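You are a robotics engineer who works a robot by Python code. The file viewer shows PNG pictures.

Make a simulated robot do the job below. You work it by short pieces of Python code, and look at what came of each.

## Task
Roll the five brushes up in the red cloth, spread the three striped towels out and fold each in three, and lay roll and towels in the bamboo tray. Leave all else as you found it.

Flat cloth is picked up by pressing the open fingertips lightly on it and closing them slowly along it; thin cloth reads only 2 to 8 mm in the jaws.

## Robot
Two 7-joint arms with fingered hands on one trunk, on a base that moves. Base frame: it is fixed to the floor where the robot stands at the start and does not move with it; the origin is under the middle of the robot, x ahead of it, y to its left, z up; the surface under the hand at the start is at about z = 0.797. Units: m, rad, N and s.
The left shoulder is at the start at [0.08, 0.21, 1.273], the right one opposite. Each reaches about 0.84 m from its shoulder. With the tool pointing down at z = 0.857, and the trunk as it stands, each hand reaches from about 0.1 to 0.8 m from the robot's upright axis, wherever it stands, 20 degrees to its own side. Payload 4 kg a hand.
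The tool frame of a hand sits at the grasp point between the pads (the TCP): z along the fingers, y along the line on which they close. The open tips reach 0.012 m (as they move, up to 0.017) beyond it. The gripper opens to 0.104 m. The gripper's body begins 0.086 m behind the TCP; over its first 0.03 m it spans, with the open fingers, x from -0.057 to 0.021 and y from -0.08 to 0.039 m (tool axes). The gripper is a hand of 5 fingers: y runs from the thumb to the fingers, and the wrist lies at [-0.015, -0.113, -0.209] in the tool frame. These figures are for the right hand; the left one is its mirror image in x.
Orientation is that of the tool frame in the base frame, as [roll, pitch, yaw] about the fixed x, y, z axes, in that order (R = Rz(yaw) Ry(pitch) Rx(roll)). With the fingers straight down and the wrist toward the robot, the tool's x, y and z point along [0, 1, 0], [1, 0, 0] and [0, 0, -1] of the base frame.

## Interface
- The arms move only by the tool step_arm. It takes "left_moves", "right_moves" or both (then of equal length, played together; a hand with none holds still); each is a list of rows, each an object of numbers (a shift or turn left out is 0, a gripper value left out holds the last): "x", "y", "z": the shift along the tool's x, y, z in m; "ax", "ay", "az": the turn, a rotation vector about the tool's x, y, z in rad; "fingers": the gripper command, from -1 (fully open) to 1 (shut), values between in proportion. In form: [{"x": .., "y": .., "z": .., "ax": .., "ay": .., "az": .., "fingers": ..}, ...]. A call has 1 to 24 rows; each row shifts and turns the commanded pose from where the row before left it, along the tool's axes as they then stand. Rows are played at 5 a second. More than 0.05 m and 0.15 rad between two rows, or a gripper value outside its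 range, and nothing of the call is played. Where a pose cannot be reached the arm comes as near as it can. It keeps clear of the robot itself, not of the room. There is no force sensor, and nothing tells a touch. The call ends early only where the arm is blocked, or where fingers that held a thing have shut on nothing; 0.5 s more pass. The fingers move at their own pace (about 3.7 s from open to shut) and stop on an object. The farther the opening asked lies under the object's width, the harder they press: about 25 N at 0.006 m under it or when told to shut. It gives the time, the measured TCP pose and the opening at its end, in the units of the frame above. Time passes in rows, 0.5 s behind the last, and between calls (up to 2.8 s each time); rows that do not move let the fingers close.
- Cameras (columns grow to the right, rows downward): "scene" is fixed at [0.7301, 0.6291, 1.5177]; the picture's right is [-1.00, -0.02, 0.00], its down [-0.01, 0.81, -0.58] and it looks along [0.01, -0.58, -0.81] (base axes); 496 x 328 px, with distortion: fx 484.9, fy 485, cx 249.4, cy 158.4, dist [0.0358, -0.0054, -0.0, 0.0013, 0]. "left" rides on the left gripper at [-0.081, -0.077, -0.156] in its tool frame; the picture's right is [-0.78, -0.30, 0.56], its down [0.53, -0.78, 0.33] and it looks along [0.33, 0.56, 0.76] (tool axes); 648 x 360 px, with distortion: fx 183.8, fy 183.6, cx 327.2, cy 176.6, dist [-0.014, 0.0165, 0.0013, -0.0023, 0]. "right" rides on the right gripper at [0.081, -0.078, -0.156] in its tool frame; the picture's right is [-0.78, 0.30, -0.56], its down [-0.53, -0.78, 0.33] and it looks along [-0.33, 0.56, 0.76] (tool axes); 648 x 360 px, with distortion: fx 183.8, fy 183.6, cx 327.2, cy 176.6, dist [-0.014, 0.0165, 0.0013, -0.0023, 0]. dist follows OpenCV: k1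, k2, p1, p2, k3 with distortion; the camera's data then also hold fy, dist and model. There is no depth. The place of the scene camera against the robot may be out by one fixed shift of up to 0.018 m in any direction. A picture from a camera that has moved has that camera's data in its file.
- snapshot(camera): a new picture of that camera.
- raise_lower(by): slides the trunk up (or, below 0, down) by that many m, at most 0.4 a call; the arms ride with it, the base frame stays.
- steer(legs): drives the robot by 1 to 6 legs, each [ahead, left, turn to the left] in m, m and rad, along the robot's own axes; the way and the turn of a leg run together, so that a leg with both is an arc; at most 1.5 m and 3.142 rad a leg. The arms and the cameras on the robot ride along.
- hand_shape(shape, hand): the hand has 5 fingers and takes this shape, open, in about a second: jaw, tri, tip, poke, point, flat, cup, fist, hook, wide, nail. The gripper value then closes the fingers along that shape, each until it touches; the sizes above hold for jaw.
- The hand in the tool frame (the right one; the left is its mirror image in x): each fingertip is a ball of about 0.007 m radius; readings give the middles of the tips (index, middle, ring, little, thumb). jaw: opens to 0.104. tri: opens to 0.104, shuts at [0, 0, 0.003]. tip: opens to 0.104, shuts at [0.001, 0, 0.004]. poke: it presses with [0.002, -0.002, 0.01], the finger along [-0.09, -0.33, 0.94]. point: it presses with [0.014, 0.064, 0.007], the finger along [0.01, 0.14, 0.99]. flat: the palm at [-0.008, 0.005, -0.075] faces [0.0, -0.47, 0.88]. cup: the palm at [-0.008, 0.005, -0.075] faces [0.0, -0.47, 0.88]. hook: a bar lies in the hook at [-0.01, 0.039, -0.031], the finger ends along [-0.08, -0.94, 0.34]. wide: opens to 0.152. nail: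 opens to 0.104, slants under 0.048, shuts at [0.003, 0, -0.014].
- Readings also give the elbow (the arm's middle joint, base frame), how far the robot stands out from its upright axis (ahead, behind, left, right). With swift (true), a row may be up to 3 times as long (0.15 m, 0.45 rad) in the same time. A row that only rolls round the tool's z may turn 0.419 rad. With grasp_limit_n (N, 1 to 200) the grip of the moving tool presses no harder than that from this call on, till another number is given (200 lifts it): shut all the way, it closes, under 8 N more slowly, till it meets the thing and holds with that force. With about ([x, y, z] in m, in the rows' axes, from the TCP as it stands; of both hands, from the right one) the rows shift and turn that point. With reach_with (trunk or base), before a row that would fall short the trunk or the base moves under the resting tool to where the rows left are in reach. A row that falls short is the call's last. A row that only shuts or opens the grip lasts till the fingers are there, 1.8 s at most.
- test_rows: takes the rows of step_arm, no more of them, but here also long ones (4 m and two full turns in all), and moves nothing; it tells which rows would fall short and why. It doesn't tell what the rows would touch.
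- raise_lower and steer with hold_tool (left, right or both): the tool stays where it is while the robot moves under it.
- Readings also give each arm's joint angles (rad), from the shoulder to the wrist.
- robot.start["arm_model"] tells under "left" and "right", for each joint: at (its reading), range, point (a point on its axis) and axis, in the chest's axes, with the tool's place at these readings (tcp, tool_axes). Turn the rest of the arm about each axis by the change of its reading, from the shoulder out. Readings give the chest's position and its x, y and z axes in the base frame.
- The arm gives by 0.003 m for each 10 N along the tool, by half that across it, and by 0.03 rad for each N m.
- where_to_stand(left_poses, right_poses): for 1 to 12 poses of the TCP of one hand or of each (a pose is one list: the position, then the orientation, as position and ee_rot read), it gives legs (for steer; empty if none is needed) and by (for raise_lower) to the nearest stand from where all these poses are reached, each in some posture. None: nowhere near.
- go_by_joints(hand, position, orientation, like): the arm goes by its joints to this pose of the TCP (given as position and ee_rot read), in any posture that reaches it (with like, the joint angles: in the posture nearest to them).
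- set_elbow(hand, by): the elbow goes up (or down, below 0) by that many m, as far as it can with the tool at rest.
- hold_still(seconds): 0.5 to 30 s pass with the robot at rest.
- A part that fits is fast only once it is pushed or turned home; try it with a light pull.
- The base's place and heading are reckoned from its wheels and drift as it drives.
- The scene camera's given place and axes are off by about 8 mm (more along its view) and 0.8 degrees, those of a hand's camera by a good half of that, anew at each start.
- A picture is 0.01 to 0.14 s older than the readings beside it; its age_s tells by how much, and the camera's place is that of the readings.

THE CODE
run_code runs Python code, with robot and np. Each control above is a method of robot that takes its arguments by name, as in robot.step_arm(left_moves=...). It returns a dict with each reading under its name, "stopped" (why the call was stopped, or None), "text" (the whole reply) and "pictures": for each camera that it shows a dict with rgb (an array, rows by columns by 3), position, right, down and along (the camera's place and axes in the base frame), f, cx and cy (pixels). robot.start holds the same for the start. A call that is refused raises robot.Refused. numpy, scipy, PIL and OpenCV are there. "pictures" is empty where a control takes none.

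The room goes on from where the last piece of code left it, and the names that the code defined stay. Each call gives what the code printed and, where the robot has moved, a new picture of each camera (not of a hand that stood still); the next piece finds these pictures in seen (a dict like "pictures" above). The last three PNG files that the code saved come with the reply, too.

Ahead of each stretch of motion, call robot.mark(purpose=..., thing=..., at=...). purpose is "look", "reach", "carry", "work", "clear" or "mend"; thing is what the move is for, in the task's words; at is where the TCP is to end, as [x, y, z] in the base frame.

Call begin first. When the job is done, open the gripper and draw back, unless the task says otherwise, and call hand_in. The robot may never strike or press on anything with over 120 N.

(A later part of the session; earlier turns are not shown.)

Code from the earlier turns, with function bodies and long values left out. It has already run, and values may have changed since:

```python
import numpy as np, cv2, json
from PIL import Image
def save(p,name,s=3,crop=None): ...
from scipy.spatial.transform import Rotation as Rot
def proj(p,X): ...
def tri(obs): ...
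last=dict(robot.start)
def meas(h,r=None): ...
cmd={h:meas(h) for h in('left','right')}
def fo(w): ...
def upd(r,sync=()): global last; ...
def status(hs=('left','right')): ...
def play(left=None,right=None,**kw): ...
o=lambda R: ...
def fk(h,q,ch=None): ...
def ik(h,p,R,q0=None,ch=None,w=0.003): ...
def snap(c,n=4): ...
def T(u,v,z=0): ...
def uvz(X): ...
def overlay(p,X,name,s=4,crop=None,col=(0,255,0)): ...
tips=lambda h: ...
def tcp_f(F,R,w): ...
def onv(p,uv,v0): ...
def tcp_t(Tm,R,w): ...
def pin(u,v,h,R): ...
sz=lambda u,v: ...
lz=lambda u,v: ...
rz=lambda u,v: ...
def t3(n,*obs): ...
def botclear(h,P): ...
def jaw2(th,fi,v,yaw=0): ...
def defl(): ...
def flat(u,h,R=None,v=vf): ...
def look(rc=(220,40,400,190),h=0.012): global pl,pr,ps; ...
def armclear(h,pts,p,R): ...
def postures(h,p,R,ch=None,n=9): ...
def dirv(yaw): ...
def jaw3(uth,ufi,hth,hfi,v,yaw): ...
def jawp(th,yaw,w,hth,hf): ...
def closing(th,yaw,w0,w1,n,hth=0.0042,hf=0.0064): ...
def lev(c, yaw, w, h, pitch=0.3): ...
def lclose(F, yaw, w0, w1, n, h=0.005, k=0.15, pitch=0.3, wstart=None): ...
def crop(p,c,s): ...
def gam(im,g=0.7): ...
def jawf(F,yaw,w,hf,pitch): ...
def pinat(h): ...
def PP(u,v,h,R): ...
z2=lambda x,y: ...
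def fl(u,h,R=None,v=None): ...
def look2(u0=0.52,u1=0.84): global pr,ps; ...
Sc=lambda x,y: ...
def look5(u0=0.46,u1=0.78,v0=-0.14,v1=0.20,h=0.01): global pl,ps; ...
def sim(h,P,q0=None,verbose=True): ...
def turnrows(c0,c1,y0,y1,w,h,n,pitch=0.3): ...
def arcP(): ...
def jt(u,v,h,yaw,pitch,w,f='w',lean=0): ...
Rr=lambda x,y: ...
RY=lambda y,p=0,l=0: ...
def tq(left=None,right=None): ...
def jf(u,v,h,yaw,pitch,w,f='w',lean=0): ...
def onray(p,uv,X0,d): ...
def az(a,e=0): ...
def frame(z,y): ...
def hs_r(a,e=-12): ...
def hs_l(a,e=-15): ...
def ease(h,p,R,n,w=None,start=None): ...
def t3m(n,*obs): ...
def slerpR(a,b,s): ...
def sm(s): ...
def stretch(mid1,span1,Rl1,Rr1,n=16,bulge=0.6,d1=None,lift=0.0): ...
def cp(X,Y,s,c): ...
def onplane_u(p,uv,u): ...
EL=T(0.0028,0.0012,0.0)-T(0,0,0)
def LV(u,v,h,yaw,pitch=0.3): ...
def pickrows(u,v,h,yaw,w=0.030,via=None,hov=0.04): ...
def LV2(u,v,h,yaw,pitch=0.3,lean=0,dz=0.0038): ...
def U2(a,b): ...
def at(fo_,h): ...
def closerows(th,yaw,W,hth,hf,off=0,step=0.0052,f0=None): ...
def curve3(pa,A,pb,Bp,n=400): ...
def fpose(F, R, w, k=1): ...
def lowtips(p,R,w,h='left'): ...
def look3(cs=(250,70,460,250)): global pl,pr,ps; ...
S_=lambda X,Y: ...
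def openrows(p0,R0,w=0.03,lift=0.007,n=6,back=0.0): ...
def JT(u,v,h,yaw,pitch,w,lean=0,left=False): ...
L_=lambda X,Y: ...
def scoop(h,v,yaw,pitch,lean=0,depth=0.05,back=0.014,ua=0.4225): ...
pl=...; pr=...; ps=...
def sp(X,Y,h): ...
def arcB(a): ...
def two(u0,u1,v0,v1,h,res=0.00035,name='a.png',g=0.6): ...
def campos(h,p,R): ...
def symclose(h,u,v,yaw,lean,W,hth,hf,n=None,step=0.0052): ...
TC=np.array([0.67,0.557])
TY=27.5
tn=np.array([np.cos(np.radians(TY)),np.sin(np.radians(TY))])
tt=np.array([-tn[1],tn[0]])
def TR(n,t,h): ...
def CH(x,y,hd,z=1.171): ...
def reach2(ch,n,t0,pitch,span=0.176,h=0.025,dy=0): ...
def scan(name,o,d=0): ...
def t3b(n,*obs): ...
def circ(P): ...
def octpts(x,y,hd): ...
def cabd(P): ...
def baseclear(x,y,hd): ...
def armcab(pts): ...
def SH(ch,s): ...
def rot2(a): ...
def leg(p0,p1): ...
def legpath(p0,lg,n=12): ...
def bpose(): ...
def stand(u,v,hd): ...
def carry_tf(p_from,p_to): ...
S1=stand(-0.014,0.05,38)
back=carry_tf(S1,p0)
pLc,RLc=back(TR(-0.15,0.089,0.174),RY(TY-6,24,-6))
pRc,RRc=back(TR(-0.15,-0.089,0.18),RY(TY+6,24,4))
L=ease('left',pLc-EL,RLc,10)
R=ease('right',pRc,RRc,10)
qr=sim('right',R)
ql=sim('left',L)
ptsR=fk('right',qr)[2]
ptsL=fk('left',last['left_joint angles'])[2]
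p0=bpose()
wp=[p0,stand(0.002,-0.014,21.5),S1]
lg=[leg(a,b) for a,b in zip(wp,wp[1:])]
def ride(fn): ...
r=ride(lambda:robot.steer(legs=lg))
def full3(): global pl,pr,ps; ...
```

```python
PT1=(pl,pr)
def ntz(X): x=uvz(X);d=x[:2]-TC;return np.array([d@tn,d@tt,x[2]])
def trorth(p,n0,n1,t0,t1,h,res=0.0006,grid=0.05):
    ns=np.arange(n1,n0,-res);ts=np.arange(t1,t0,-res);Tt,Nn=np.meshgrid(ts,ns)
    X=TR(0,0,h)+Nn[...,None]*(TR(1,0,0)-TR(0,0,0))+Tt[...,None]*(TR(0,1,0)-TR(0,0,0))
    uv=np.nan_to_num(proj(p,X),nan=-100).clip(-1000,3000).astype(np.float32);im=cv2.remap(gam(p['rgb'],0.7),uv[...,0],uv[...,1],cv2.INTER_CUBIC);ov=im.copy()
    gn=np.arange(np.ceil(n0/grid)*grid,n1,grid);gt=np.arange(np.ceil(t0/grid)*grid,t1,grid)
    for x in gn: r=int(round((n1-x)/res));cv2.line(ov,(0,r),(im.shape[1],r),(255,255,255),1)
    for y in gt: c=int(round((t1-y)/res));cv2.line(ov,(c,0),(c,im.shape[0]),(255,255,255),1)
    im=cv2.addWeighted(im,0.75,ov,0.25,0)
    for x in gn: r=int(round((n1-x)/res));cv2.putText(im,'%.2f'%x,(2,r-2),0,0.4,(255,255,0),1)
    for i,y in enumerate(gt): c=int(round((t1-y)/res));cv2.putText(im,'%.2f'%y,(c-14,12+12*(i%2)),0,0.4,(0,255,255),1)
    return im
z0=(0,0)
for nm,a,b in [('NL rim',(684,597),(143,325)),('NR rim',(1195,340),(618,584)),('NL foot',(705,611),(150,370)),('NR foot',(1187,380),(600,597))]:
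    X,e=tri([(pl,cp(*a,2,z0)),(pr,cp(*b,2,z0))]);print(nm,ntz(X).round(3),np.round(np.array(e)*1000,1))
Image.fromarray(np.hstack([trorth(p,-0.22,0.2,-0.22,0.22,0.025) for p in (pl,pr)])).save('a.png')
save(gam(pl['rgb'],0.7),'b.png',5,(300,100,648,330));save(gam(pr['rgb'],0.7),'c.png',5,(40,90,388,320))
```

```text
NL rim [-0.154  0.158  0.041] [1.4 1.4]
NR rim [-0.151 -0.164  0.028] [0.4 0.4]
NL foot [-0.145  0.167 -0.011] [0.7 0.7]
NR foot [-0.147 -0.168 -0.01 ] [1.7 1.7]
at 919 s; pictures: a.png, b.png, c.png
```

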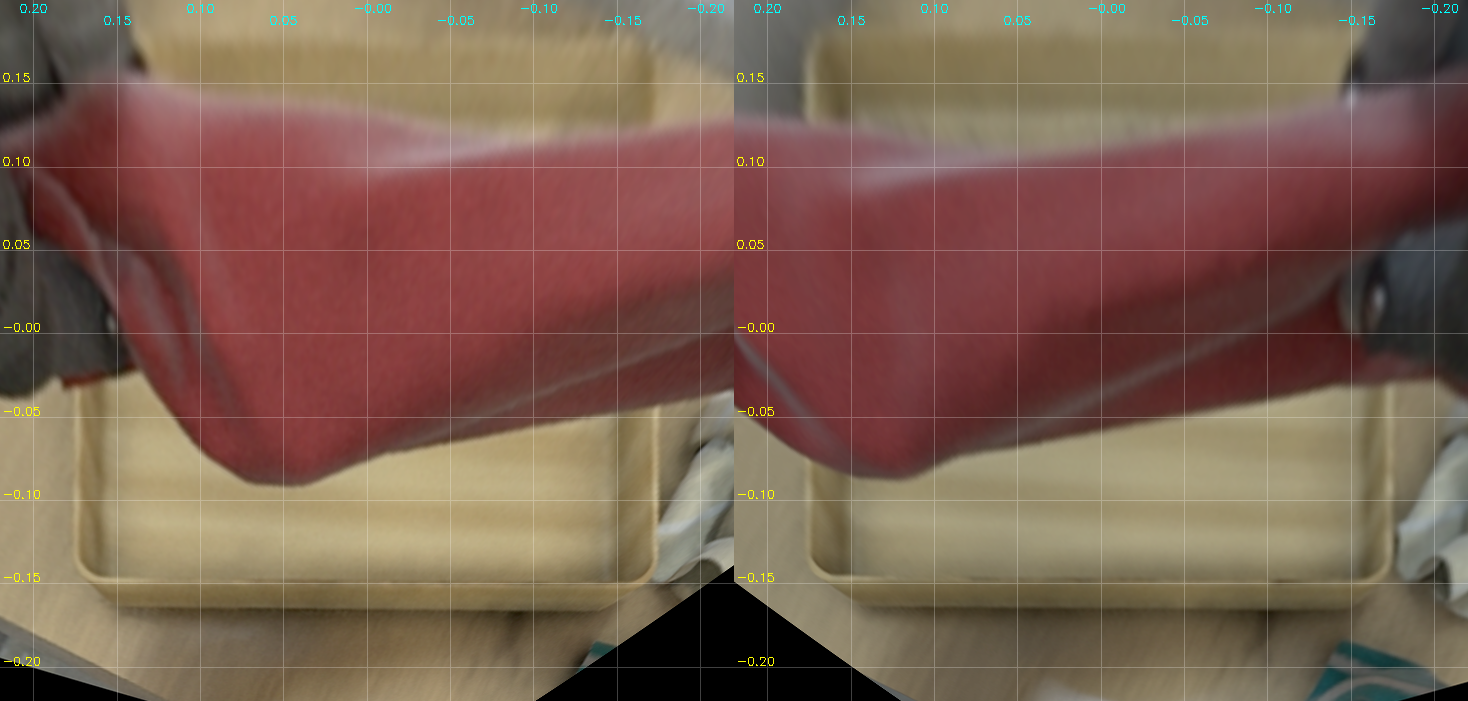

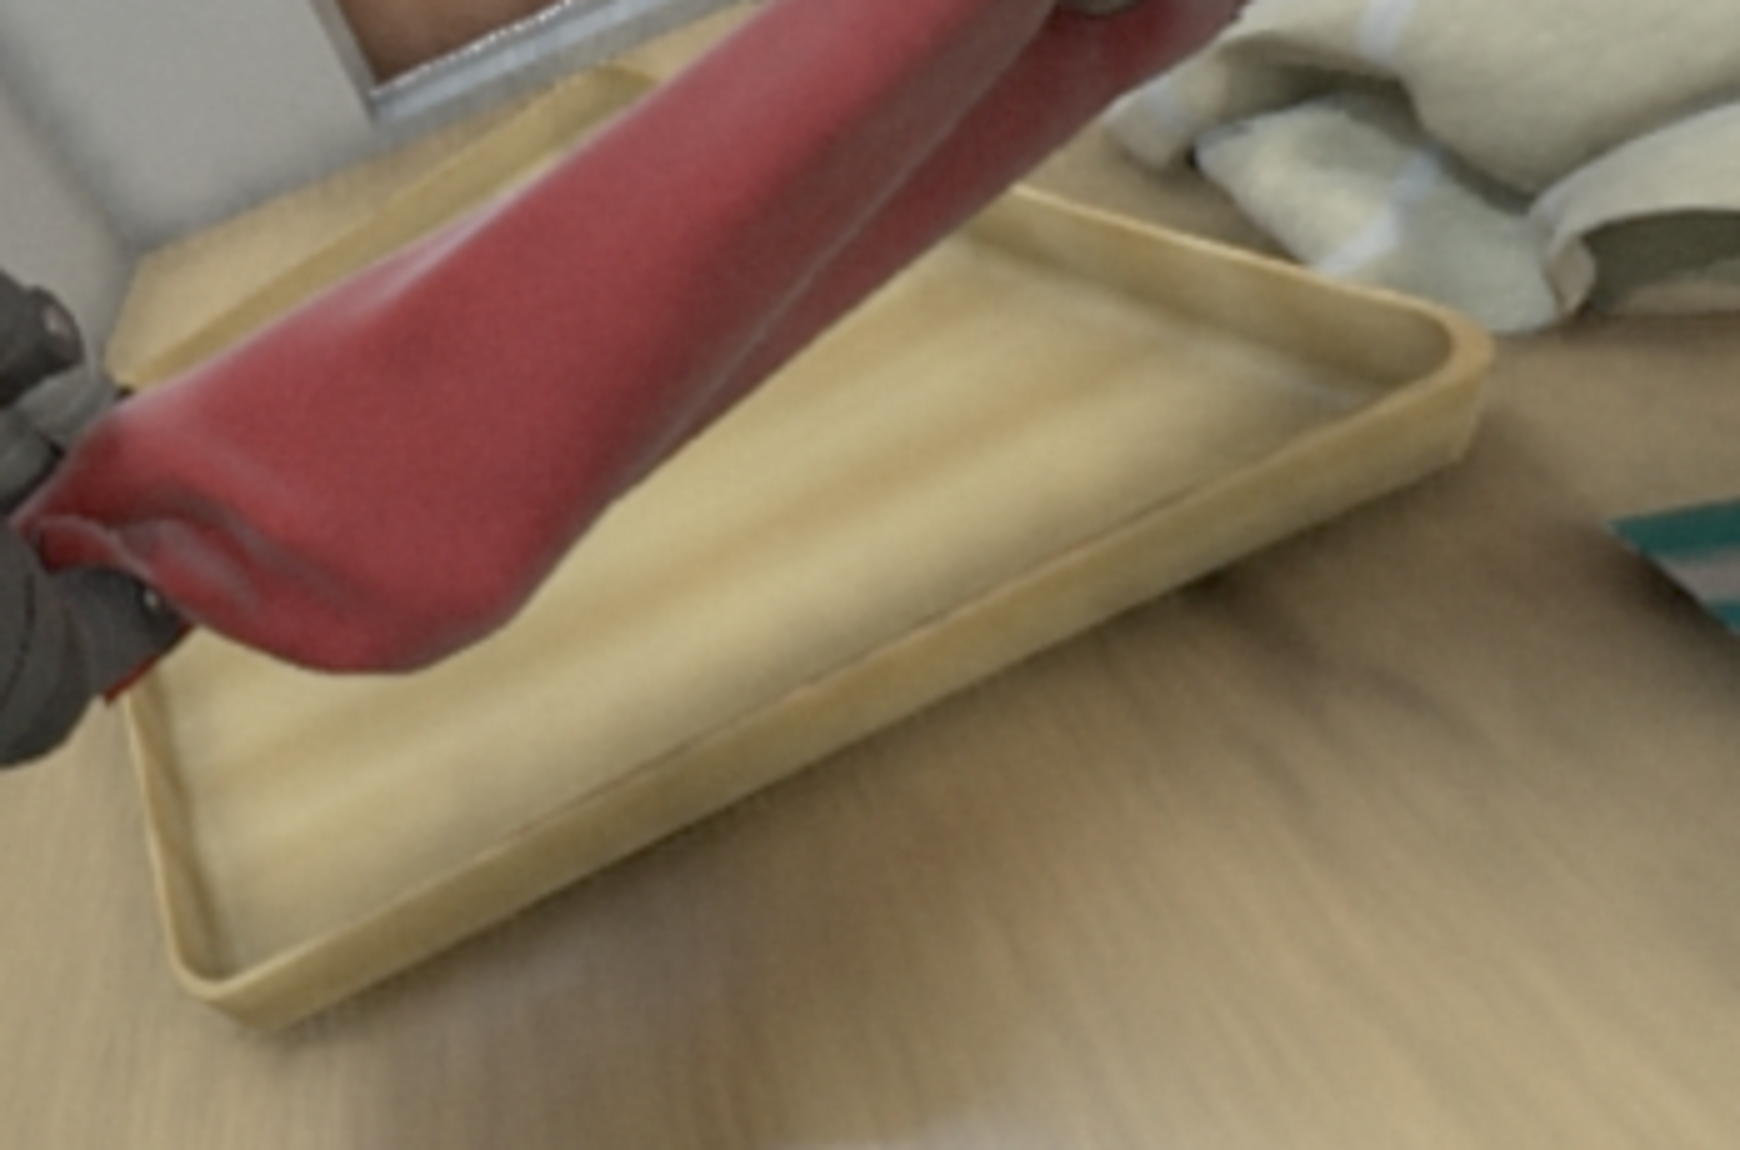

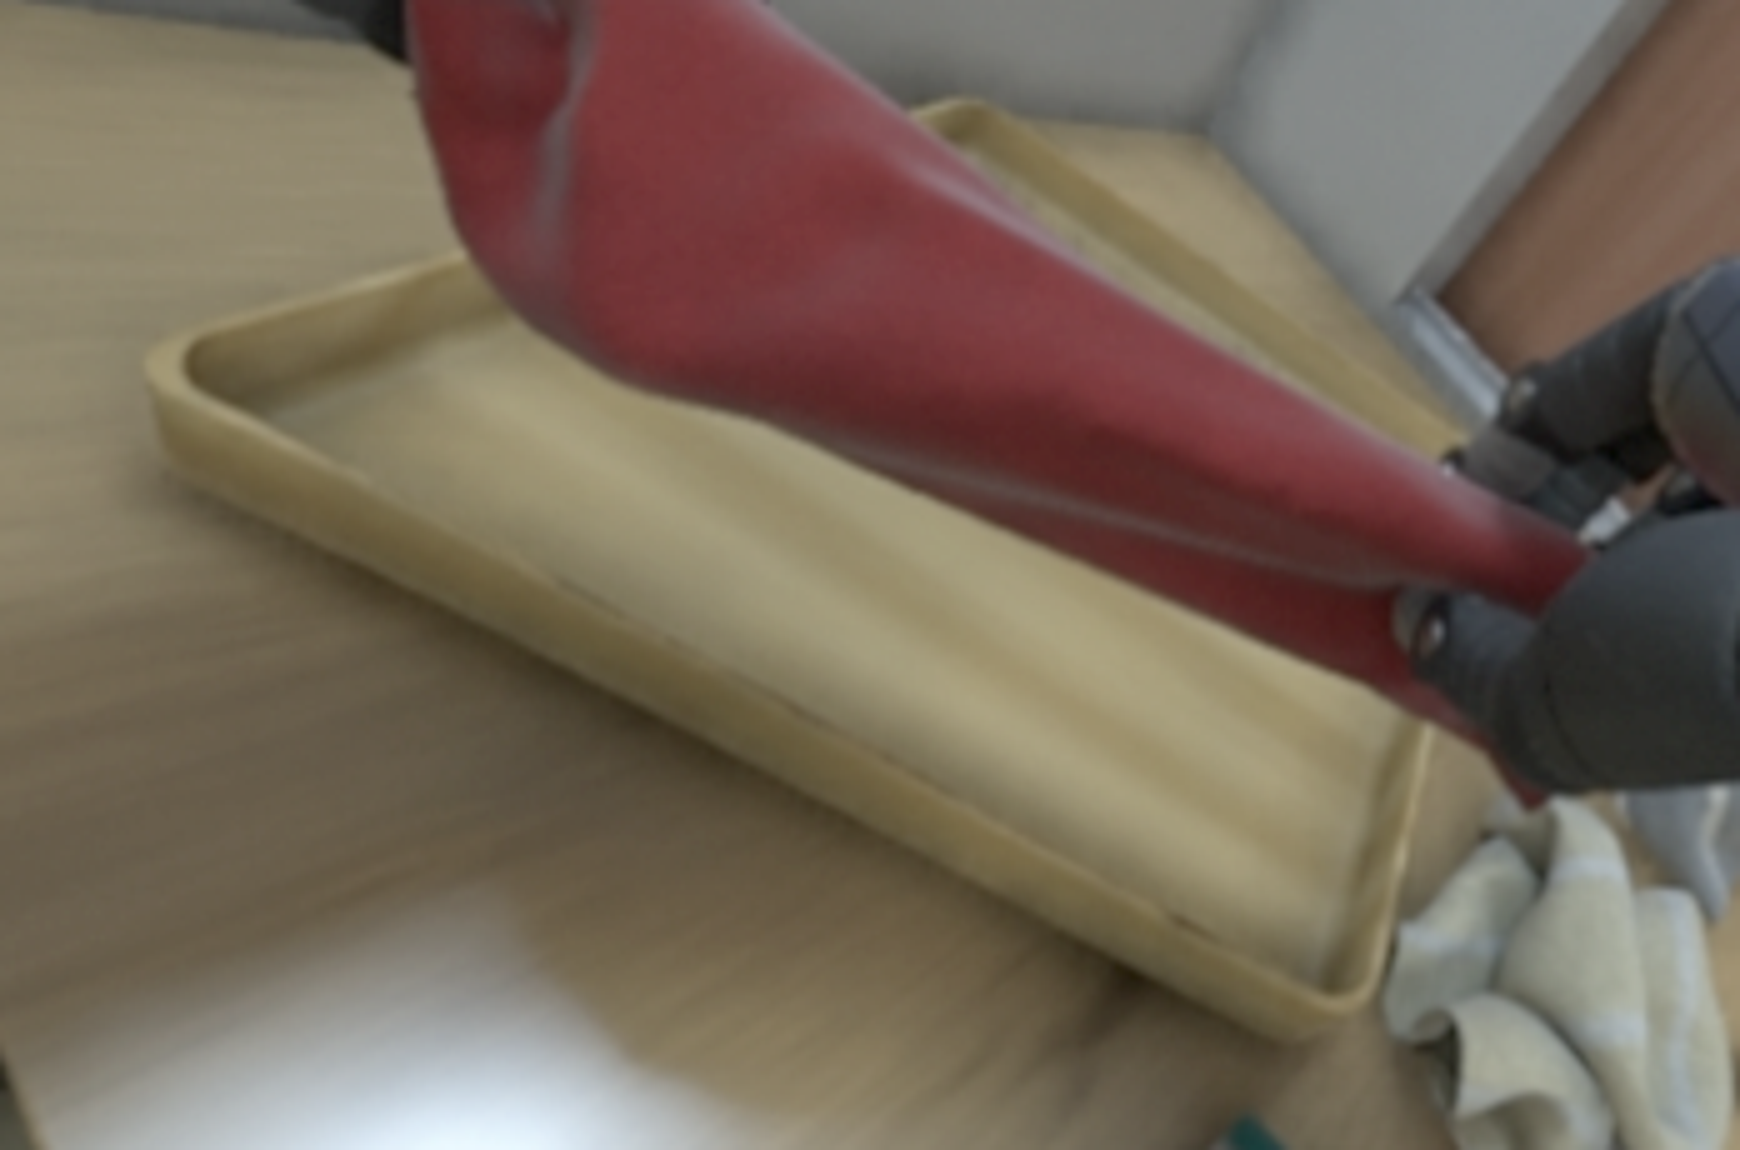

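```python
EL2=meas('left')[0]-cmd['left'][0];EL2[2]=0;print(EL2)
def RT(y,p,l): return RY(TY+y,p,l)
L=ease('left',TR(-0.092,0.094,0.176)-EL2,RT(-6,27,-6),5);R=ease('right',TR(-0.092,-0.085,0.182),RT(6,27,4),5)
print(tq(left=L,right=R));ql=sim('left',L);print(armcab(fk('left',ql)[2]))
play(left=L,right=R)
r=ride(lambda:robot.raise_lower(by=-0.115))
full3();status();print(ntz(meas('left')[0]),ntz(meas('right')[0]),armcab(fk('left',last['left_joint angles'])[2]))
```

```text
[-0.0003  0.0044  0.    ]
(True, 'every row is in reach')
err 0.0000 bottle 0.671 margin 0.98 elbow_h 0.15 q [ 0.15  0.93 -0.17  1.04  0.46 -0.87 -0.21]
0.025757859225858562
stopped None base [-0.014  0.048] 37.8 chest z 1.0553
left p [0.4741 0.6555 0.8612] err mm [0.3 3.6 2.3] rot [-0.4 -0.2 -0.5] open 0.0045 elbow [0.067, 0.43, 0.861] q [0.161, 0.93, -0.171, 1.047, 0.457, -0.871, -0.206]
right p [0.5746 0.5058 0.8643] err mm [ 0.6 -2.1 -0.5] rot [0.2 0.1 0.1] open 0.0078 elbow [0.261, 0.15, 0.874] q [-0.499, 0.986, 0.325, 0.995, -0.422, -0.827, 0.209]
t 922.4 stopped None chest [-0.0179, 0.0477, 1.0553]
[-0.0919  0.0936  0.0642] [-0.0923 -0.0867  0.0673] 0.02523546392048001
at 923 s; pictures: scene, right, left, a.png, b.png, c.png
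```

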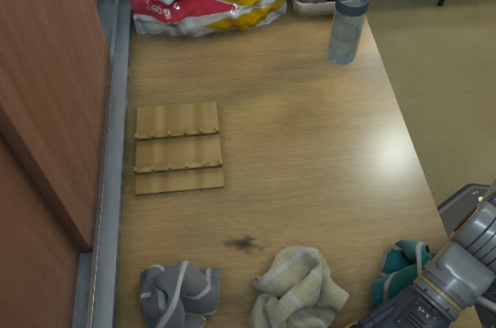

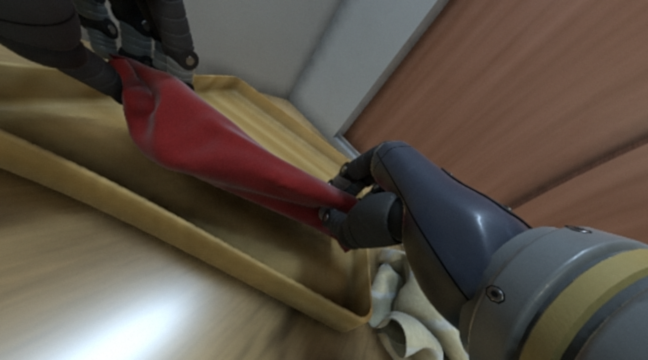

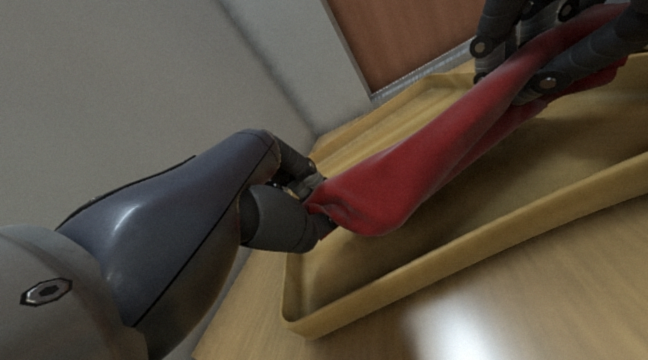

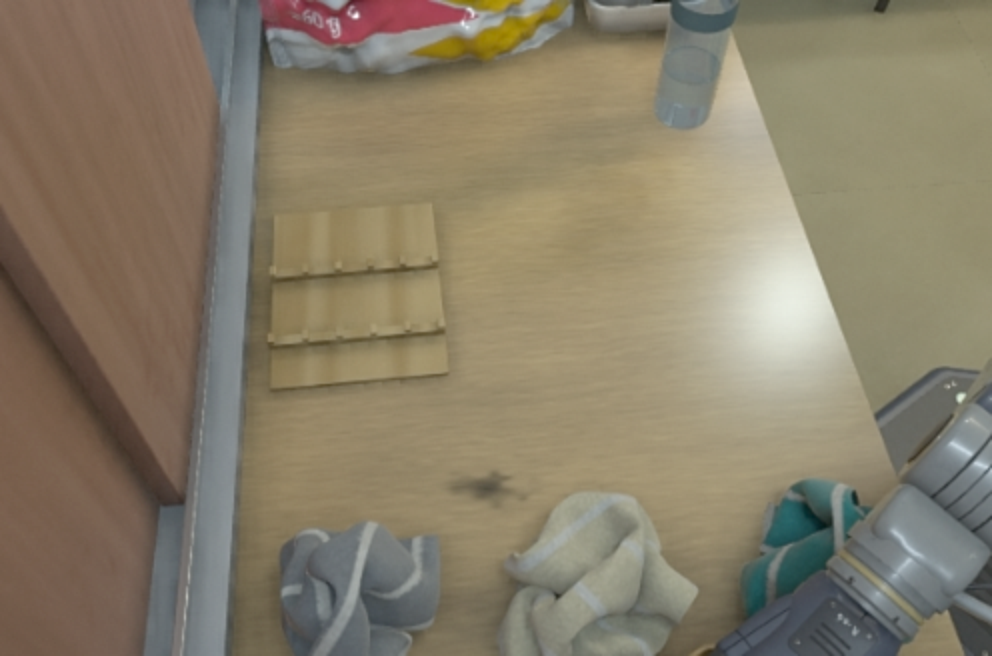

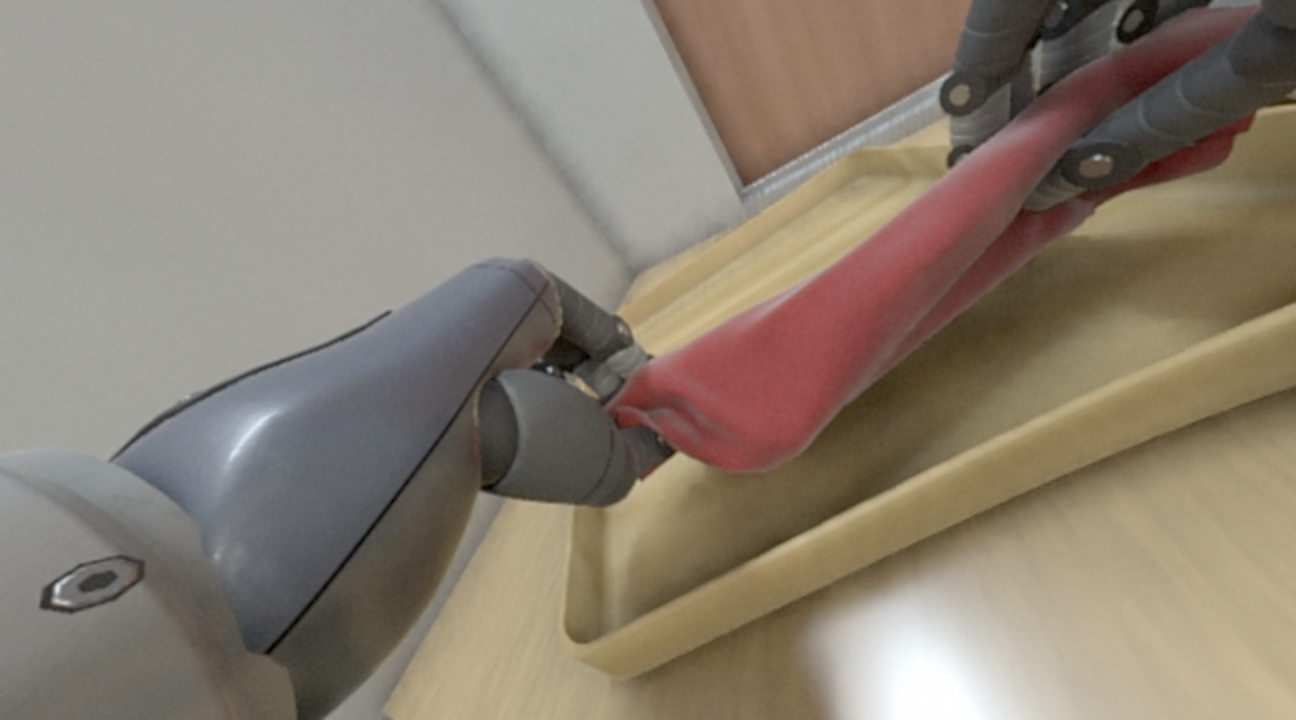

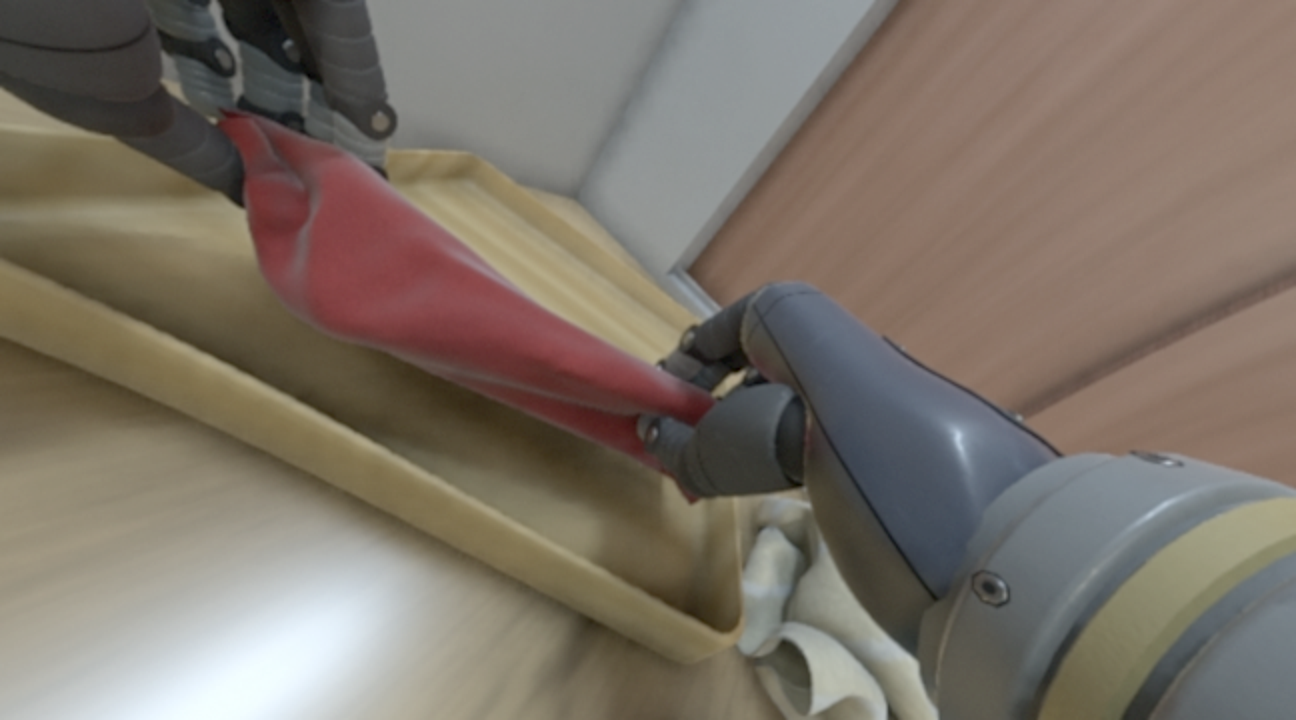

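```python
PT2=(pl,pr)
def sweep(nend,pt=30):
    seq=[(-0.088,0.060),(-0.080,0.054),(-0.070,0.049),(-0.058,0.046),(-0.046,0.044),(-0.034,0.042)]+[(-0.034+(nend+0.034)*k,h) for k,h in((0.3,0.039),(0.6,0.035),(0.85,0.031),(1.0,0.028))]
    L=[(TR(n,0.094,h-0.004)-EL2,RT(-6,27+(pt-27)*(i+1)/10,-6),None) for i,(n,h) in enumerate(seq)]
    R=[(TR(n,-0.085,h+0.001),RT(6,27+(pt-27)*(i+1)/10,4),None) for i,(n,h) in enumerate(seq)]
    return L,R
for ne in (-0.02,-0.01,0.0,0.01):
    for pt in (30,36):
        L,R=sweep(ne,pt);print(ne,pt,tq(left=L,right=R),ik('left',*L[-1][:2])[0][3].round(2),ik('right',*R[-1][:2])[0][3].round(2))
```

```text
-0.02 30 (True, 'every row is in reach') 0.49 0.42
-0.02 36 (True, 'every row is in reach') 0.55 0.5
-0.01 30 (True, 'every row is in reach') 0.37 0.3
-0.01 36 (True, 'every row is in reach') 0.45 0.39
0.0 30 (True, 'every row is in reach') 0.22 0.13
0.0 36 (True, 'every row is in reach') 0.33 0.27
0.01 30 (False, 'left hand would fall short: row 10 (row 10: joint 4 at its end (1 is at the shoulder); short by 0.005 m and 0.0 rad; the last pose is in reach with the trunk moved by -0.05 m; with reach_with the robot looks for a place ') 0.06 0.06
0.01 36 (True, 'every row is in reach') 0.16 0.08
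at 923 s; pictures: scene
```

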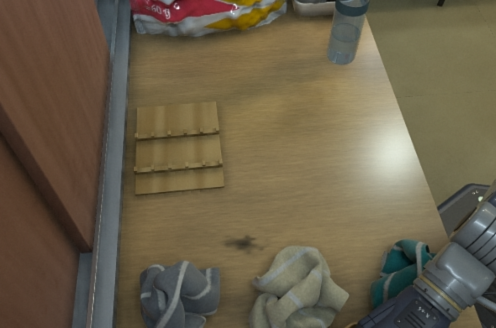

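```python
L,R=sweep(0.0,35);print(tq(left=L,right=R))
play(left=L,right=R);look3((250,200,496,328));status();print(ntz(meas('left')[0]),ntz(meas('right')[0]))
```

```text
(True, 'every row is in reach')
left p [0.5501 0.707  0.8225] err mm [-0.2  4.2  1.5] rot [-0.3 -0.3 -0.6] open 0.0045 elbow [0.114, 0.443, 0.926] q [0.073, 1.192, -0.084, 0.321, 0.939, -0.386, -0.819]
right p [0.6513 0.5584 0.8266] err mm [ 1.1 -0.4  0.6] rot [-0.   0.2  0.1] open 0.0054 elbow [0.318, 0.162, 0.936] q [-0.33, 1.225, 0.274, 0.284, -0.822, -0.283, 0.658]
t 925.9 stopped None chest [-0.0178, 0.0477, 1.0553]
[-0.0001  0.0938  0.0255] [ 0.0007 -0.086   0.0296]
at 927 s; pictures: scene, right, left, a.png, b.png, c.png
```

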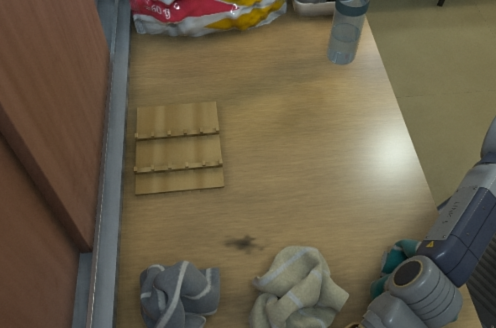

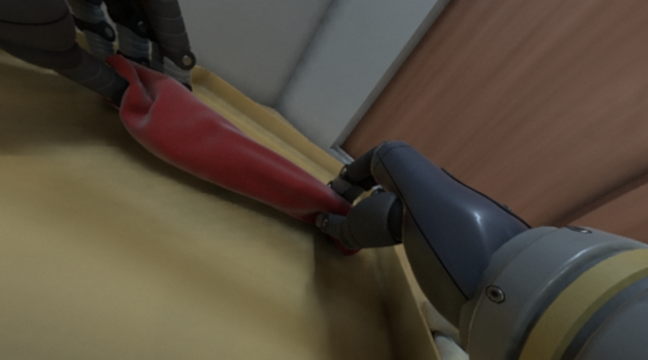

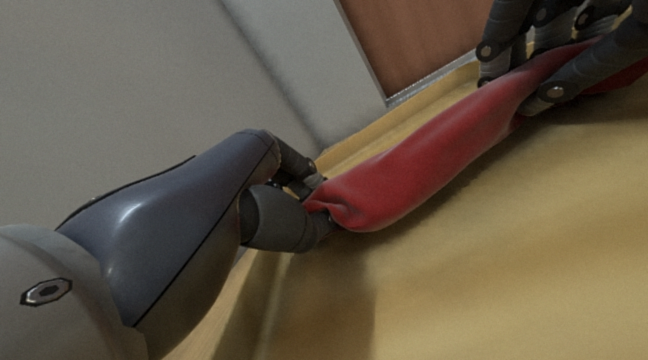

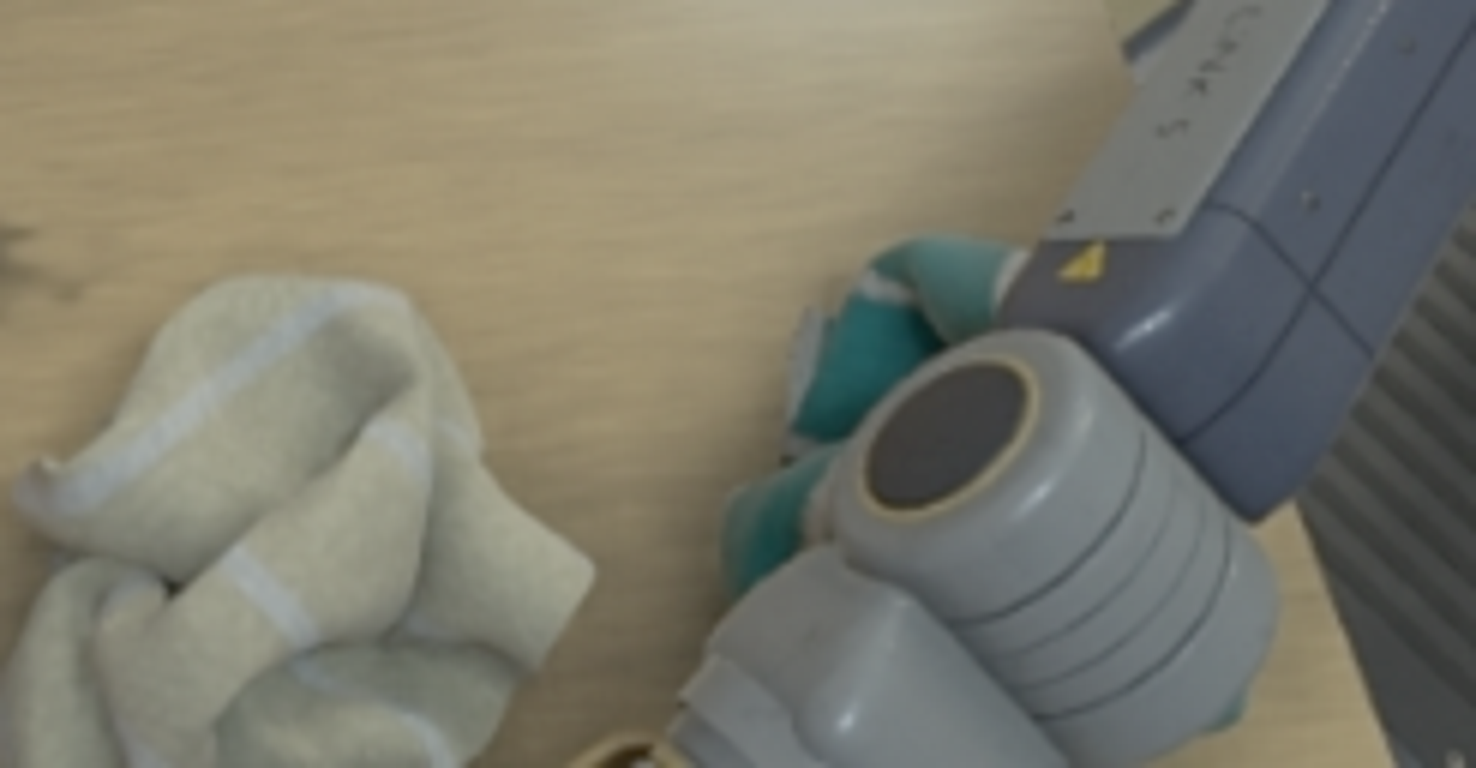

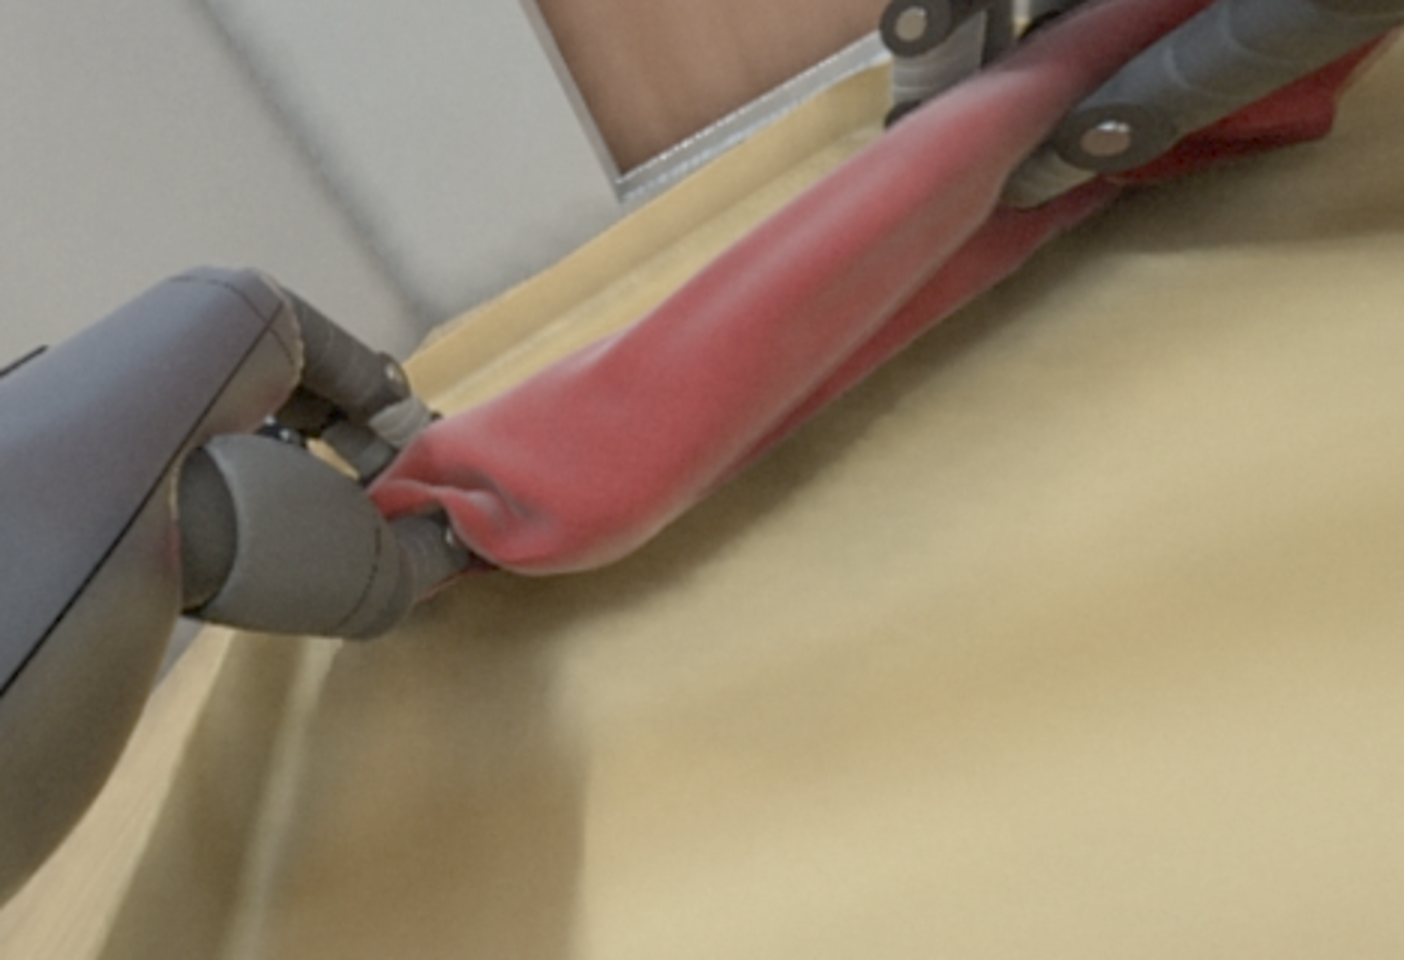

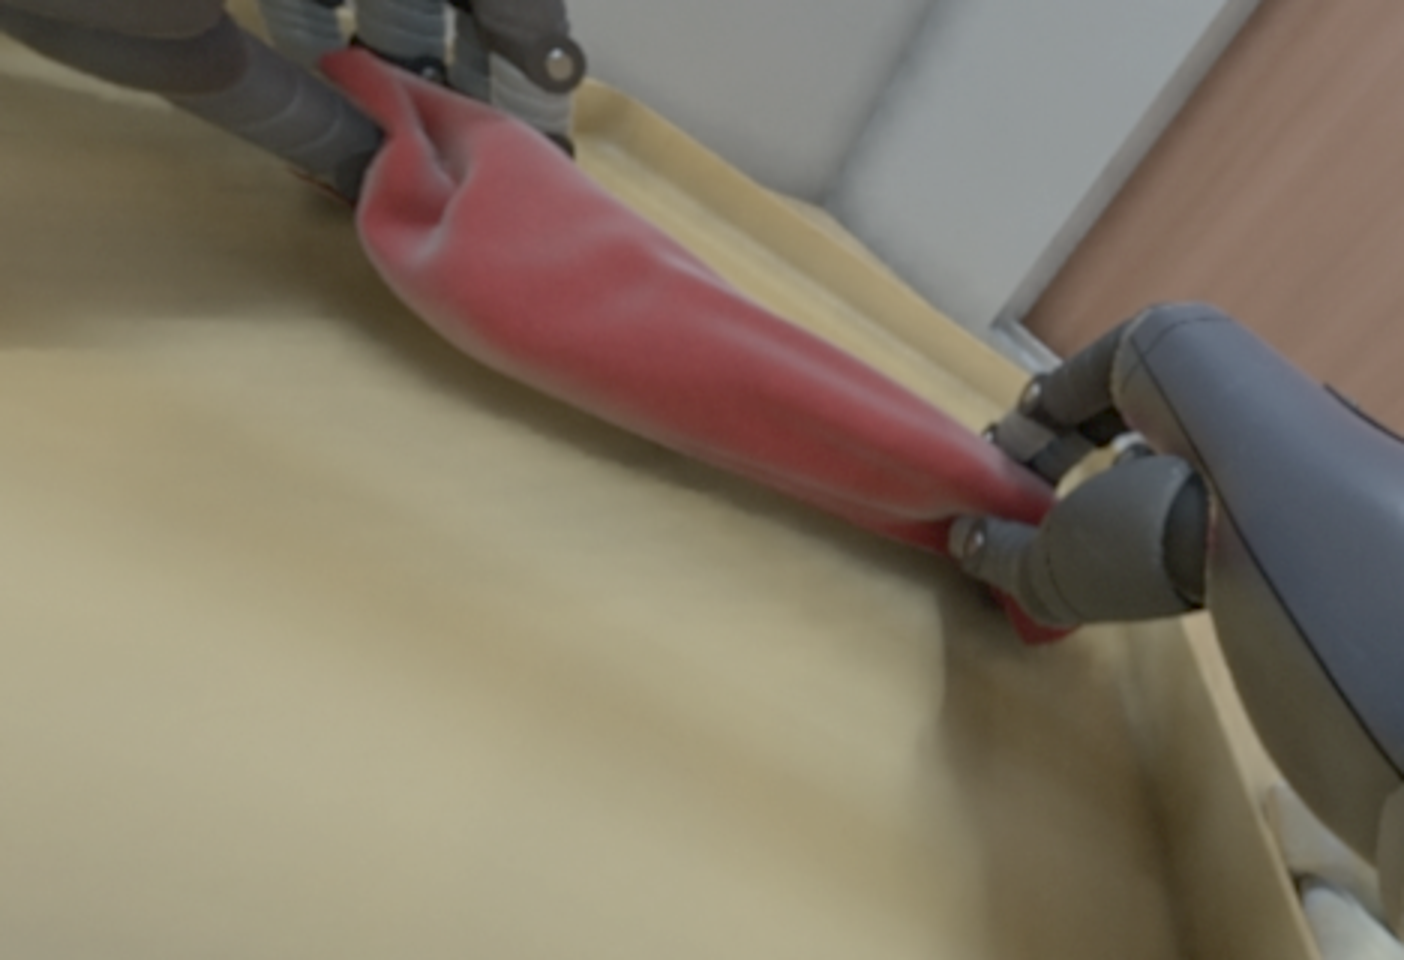

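```python
robot.mark(purpose='clear',thing='red cloth roll',at=list(TR(-0.04,0,0.10)))
print([ntz(t).round(4) for t in (tips('left')[4],tips('right')[4])])
L=[];R=[]
for i in range(1,11):
    w=0.005+0.0053*i;pt=35-0.6*i;k=i/10
    for P,t,yw,ln,off,h0 in((L,0.094,-6,-6,EL2,0.0165),(R,-0.086,6,4,0,0.0215)):
        R_=RT(yw,pt,ln);th=TR(-0.005-0.040*k,t+0.005*k*np.sign(t),h0+(0.019-h0)*k*(1 if t<0 else 0))
        P.append((tcp_t(th,R_,w)-off,R_,fo(0.058)))
print(ntz(L[0][0]),ntz(cmd['left'][0]),ntz(R[0][0]),ntz(cmd['right'][0]),ntz(L[-1][0]))
L+=ease('left',TR(-0.055,0.105,0.105)-EL2,RT(-6,12,-6),7,start=L[-1][:2]);R+=ease('right',TR(-0.055,-0.10,0.105),RT(6,12,4),7,start=R[-1][:2])
print(tq(left=L,right=R));ql=sim('left',L);print(armcab(fk('left',ql)[2]))
```

```text
[array([-0.0027,  0.0938,  0.0225]), array([-0.0016, -0.0851,  0.0269])]
[-0.0022  0.0901  0.0263] [-0.0022  0.0902  0.024 ] [-0.     -0.0858  0.031 ] [-0.    -0.085  0.029] [-0.0166  0.0923  0.037 ]
(True, 'every row is in reach')
err 0.0000 bottle 0.657 margin 0.27 elbow_h 0.13 q [ 0.12  1.39 -0.26  0.46  0.52 -1.01 -0.19]
0.023570101521209502
at 927 s; pictures: scene
```

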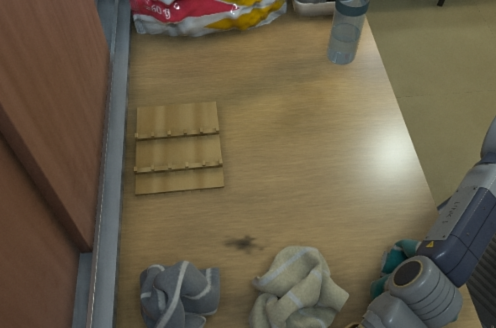

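```python
play(left=L,right=R);look3((250,200,496,328));status()
Image.fromarray(np.vstack([trorth(p,-0.12,0.10,-0.2,0.2,0.025,res=0.0004,grid=0.02) for p in (pl,pr)])).save('a.png')
```

```text
left p [0.4975 0.6856 0.9037] err mm [-1.1  4.4  1.7] rot [-0.2 -0.5 -0.6] open 0.0588 elbow [0.116, 0.47, 0.983] q [0.129, 1.391, -0.248, 0.476, 0.513, -1.021, -0.183]
right p [0.614  0.5137 0.9004] err mm [ 1.  -1.9 -1.6] rot [-0.1  0.3 -0.2] open 0.0576 elbow [0.317, 0.181, 0.983] q [-0.361, 1.391, 0.384, 0.489, -0.445, -0.981, 0.164]
t 931.9 stopped None chest [-0.0173, 0.0481, 1.0553]
at 932 s; pictures: scene, right, left, b.png, c.png, a.png
```

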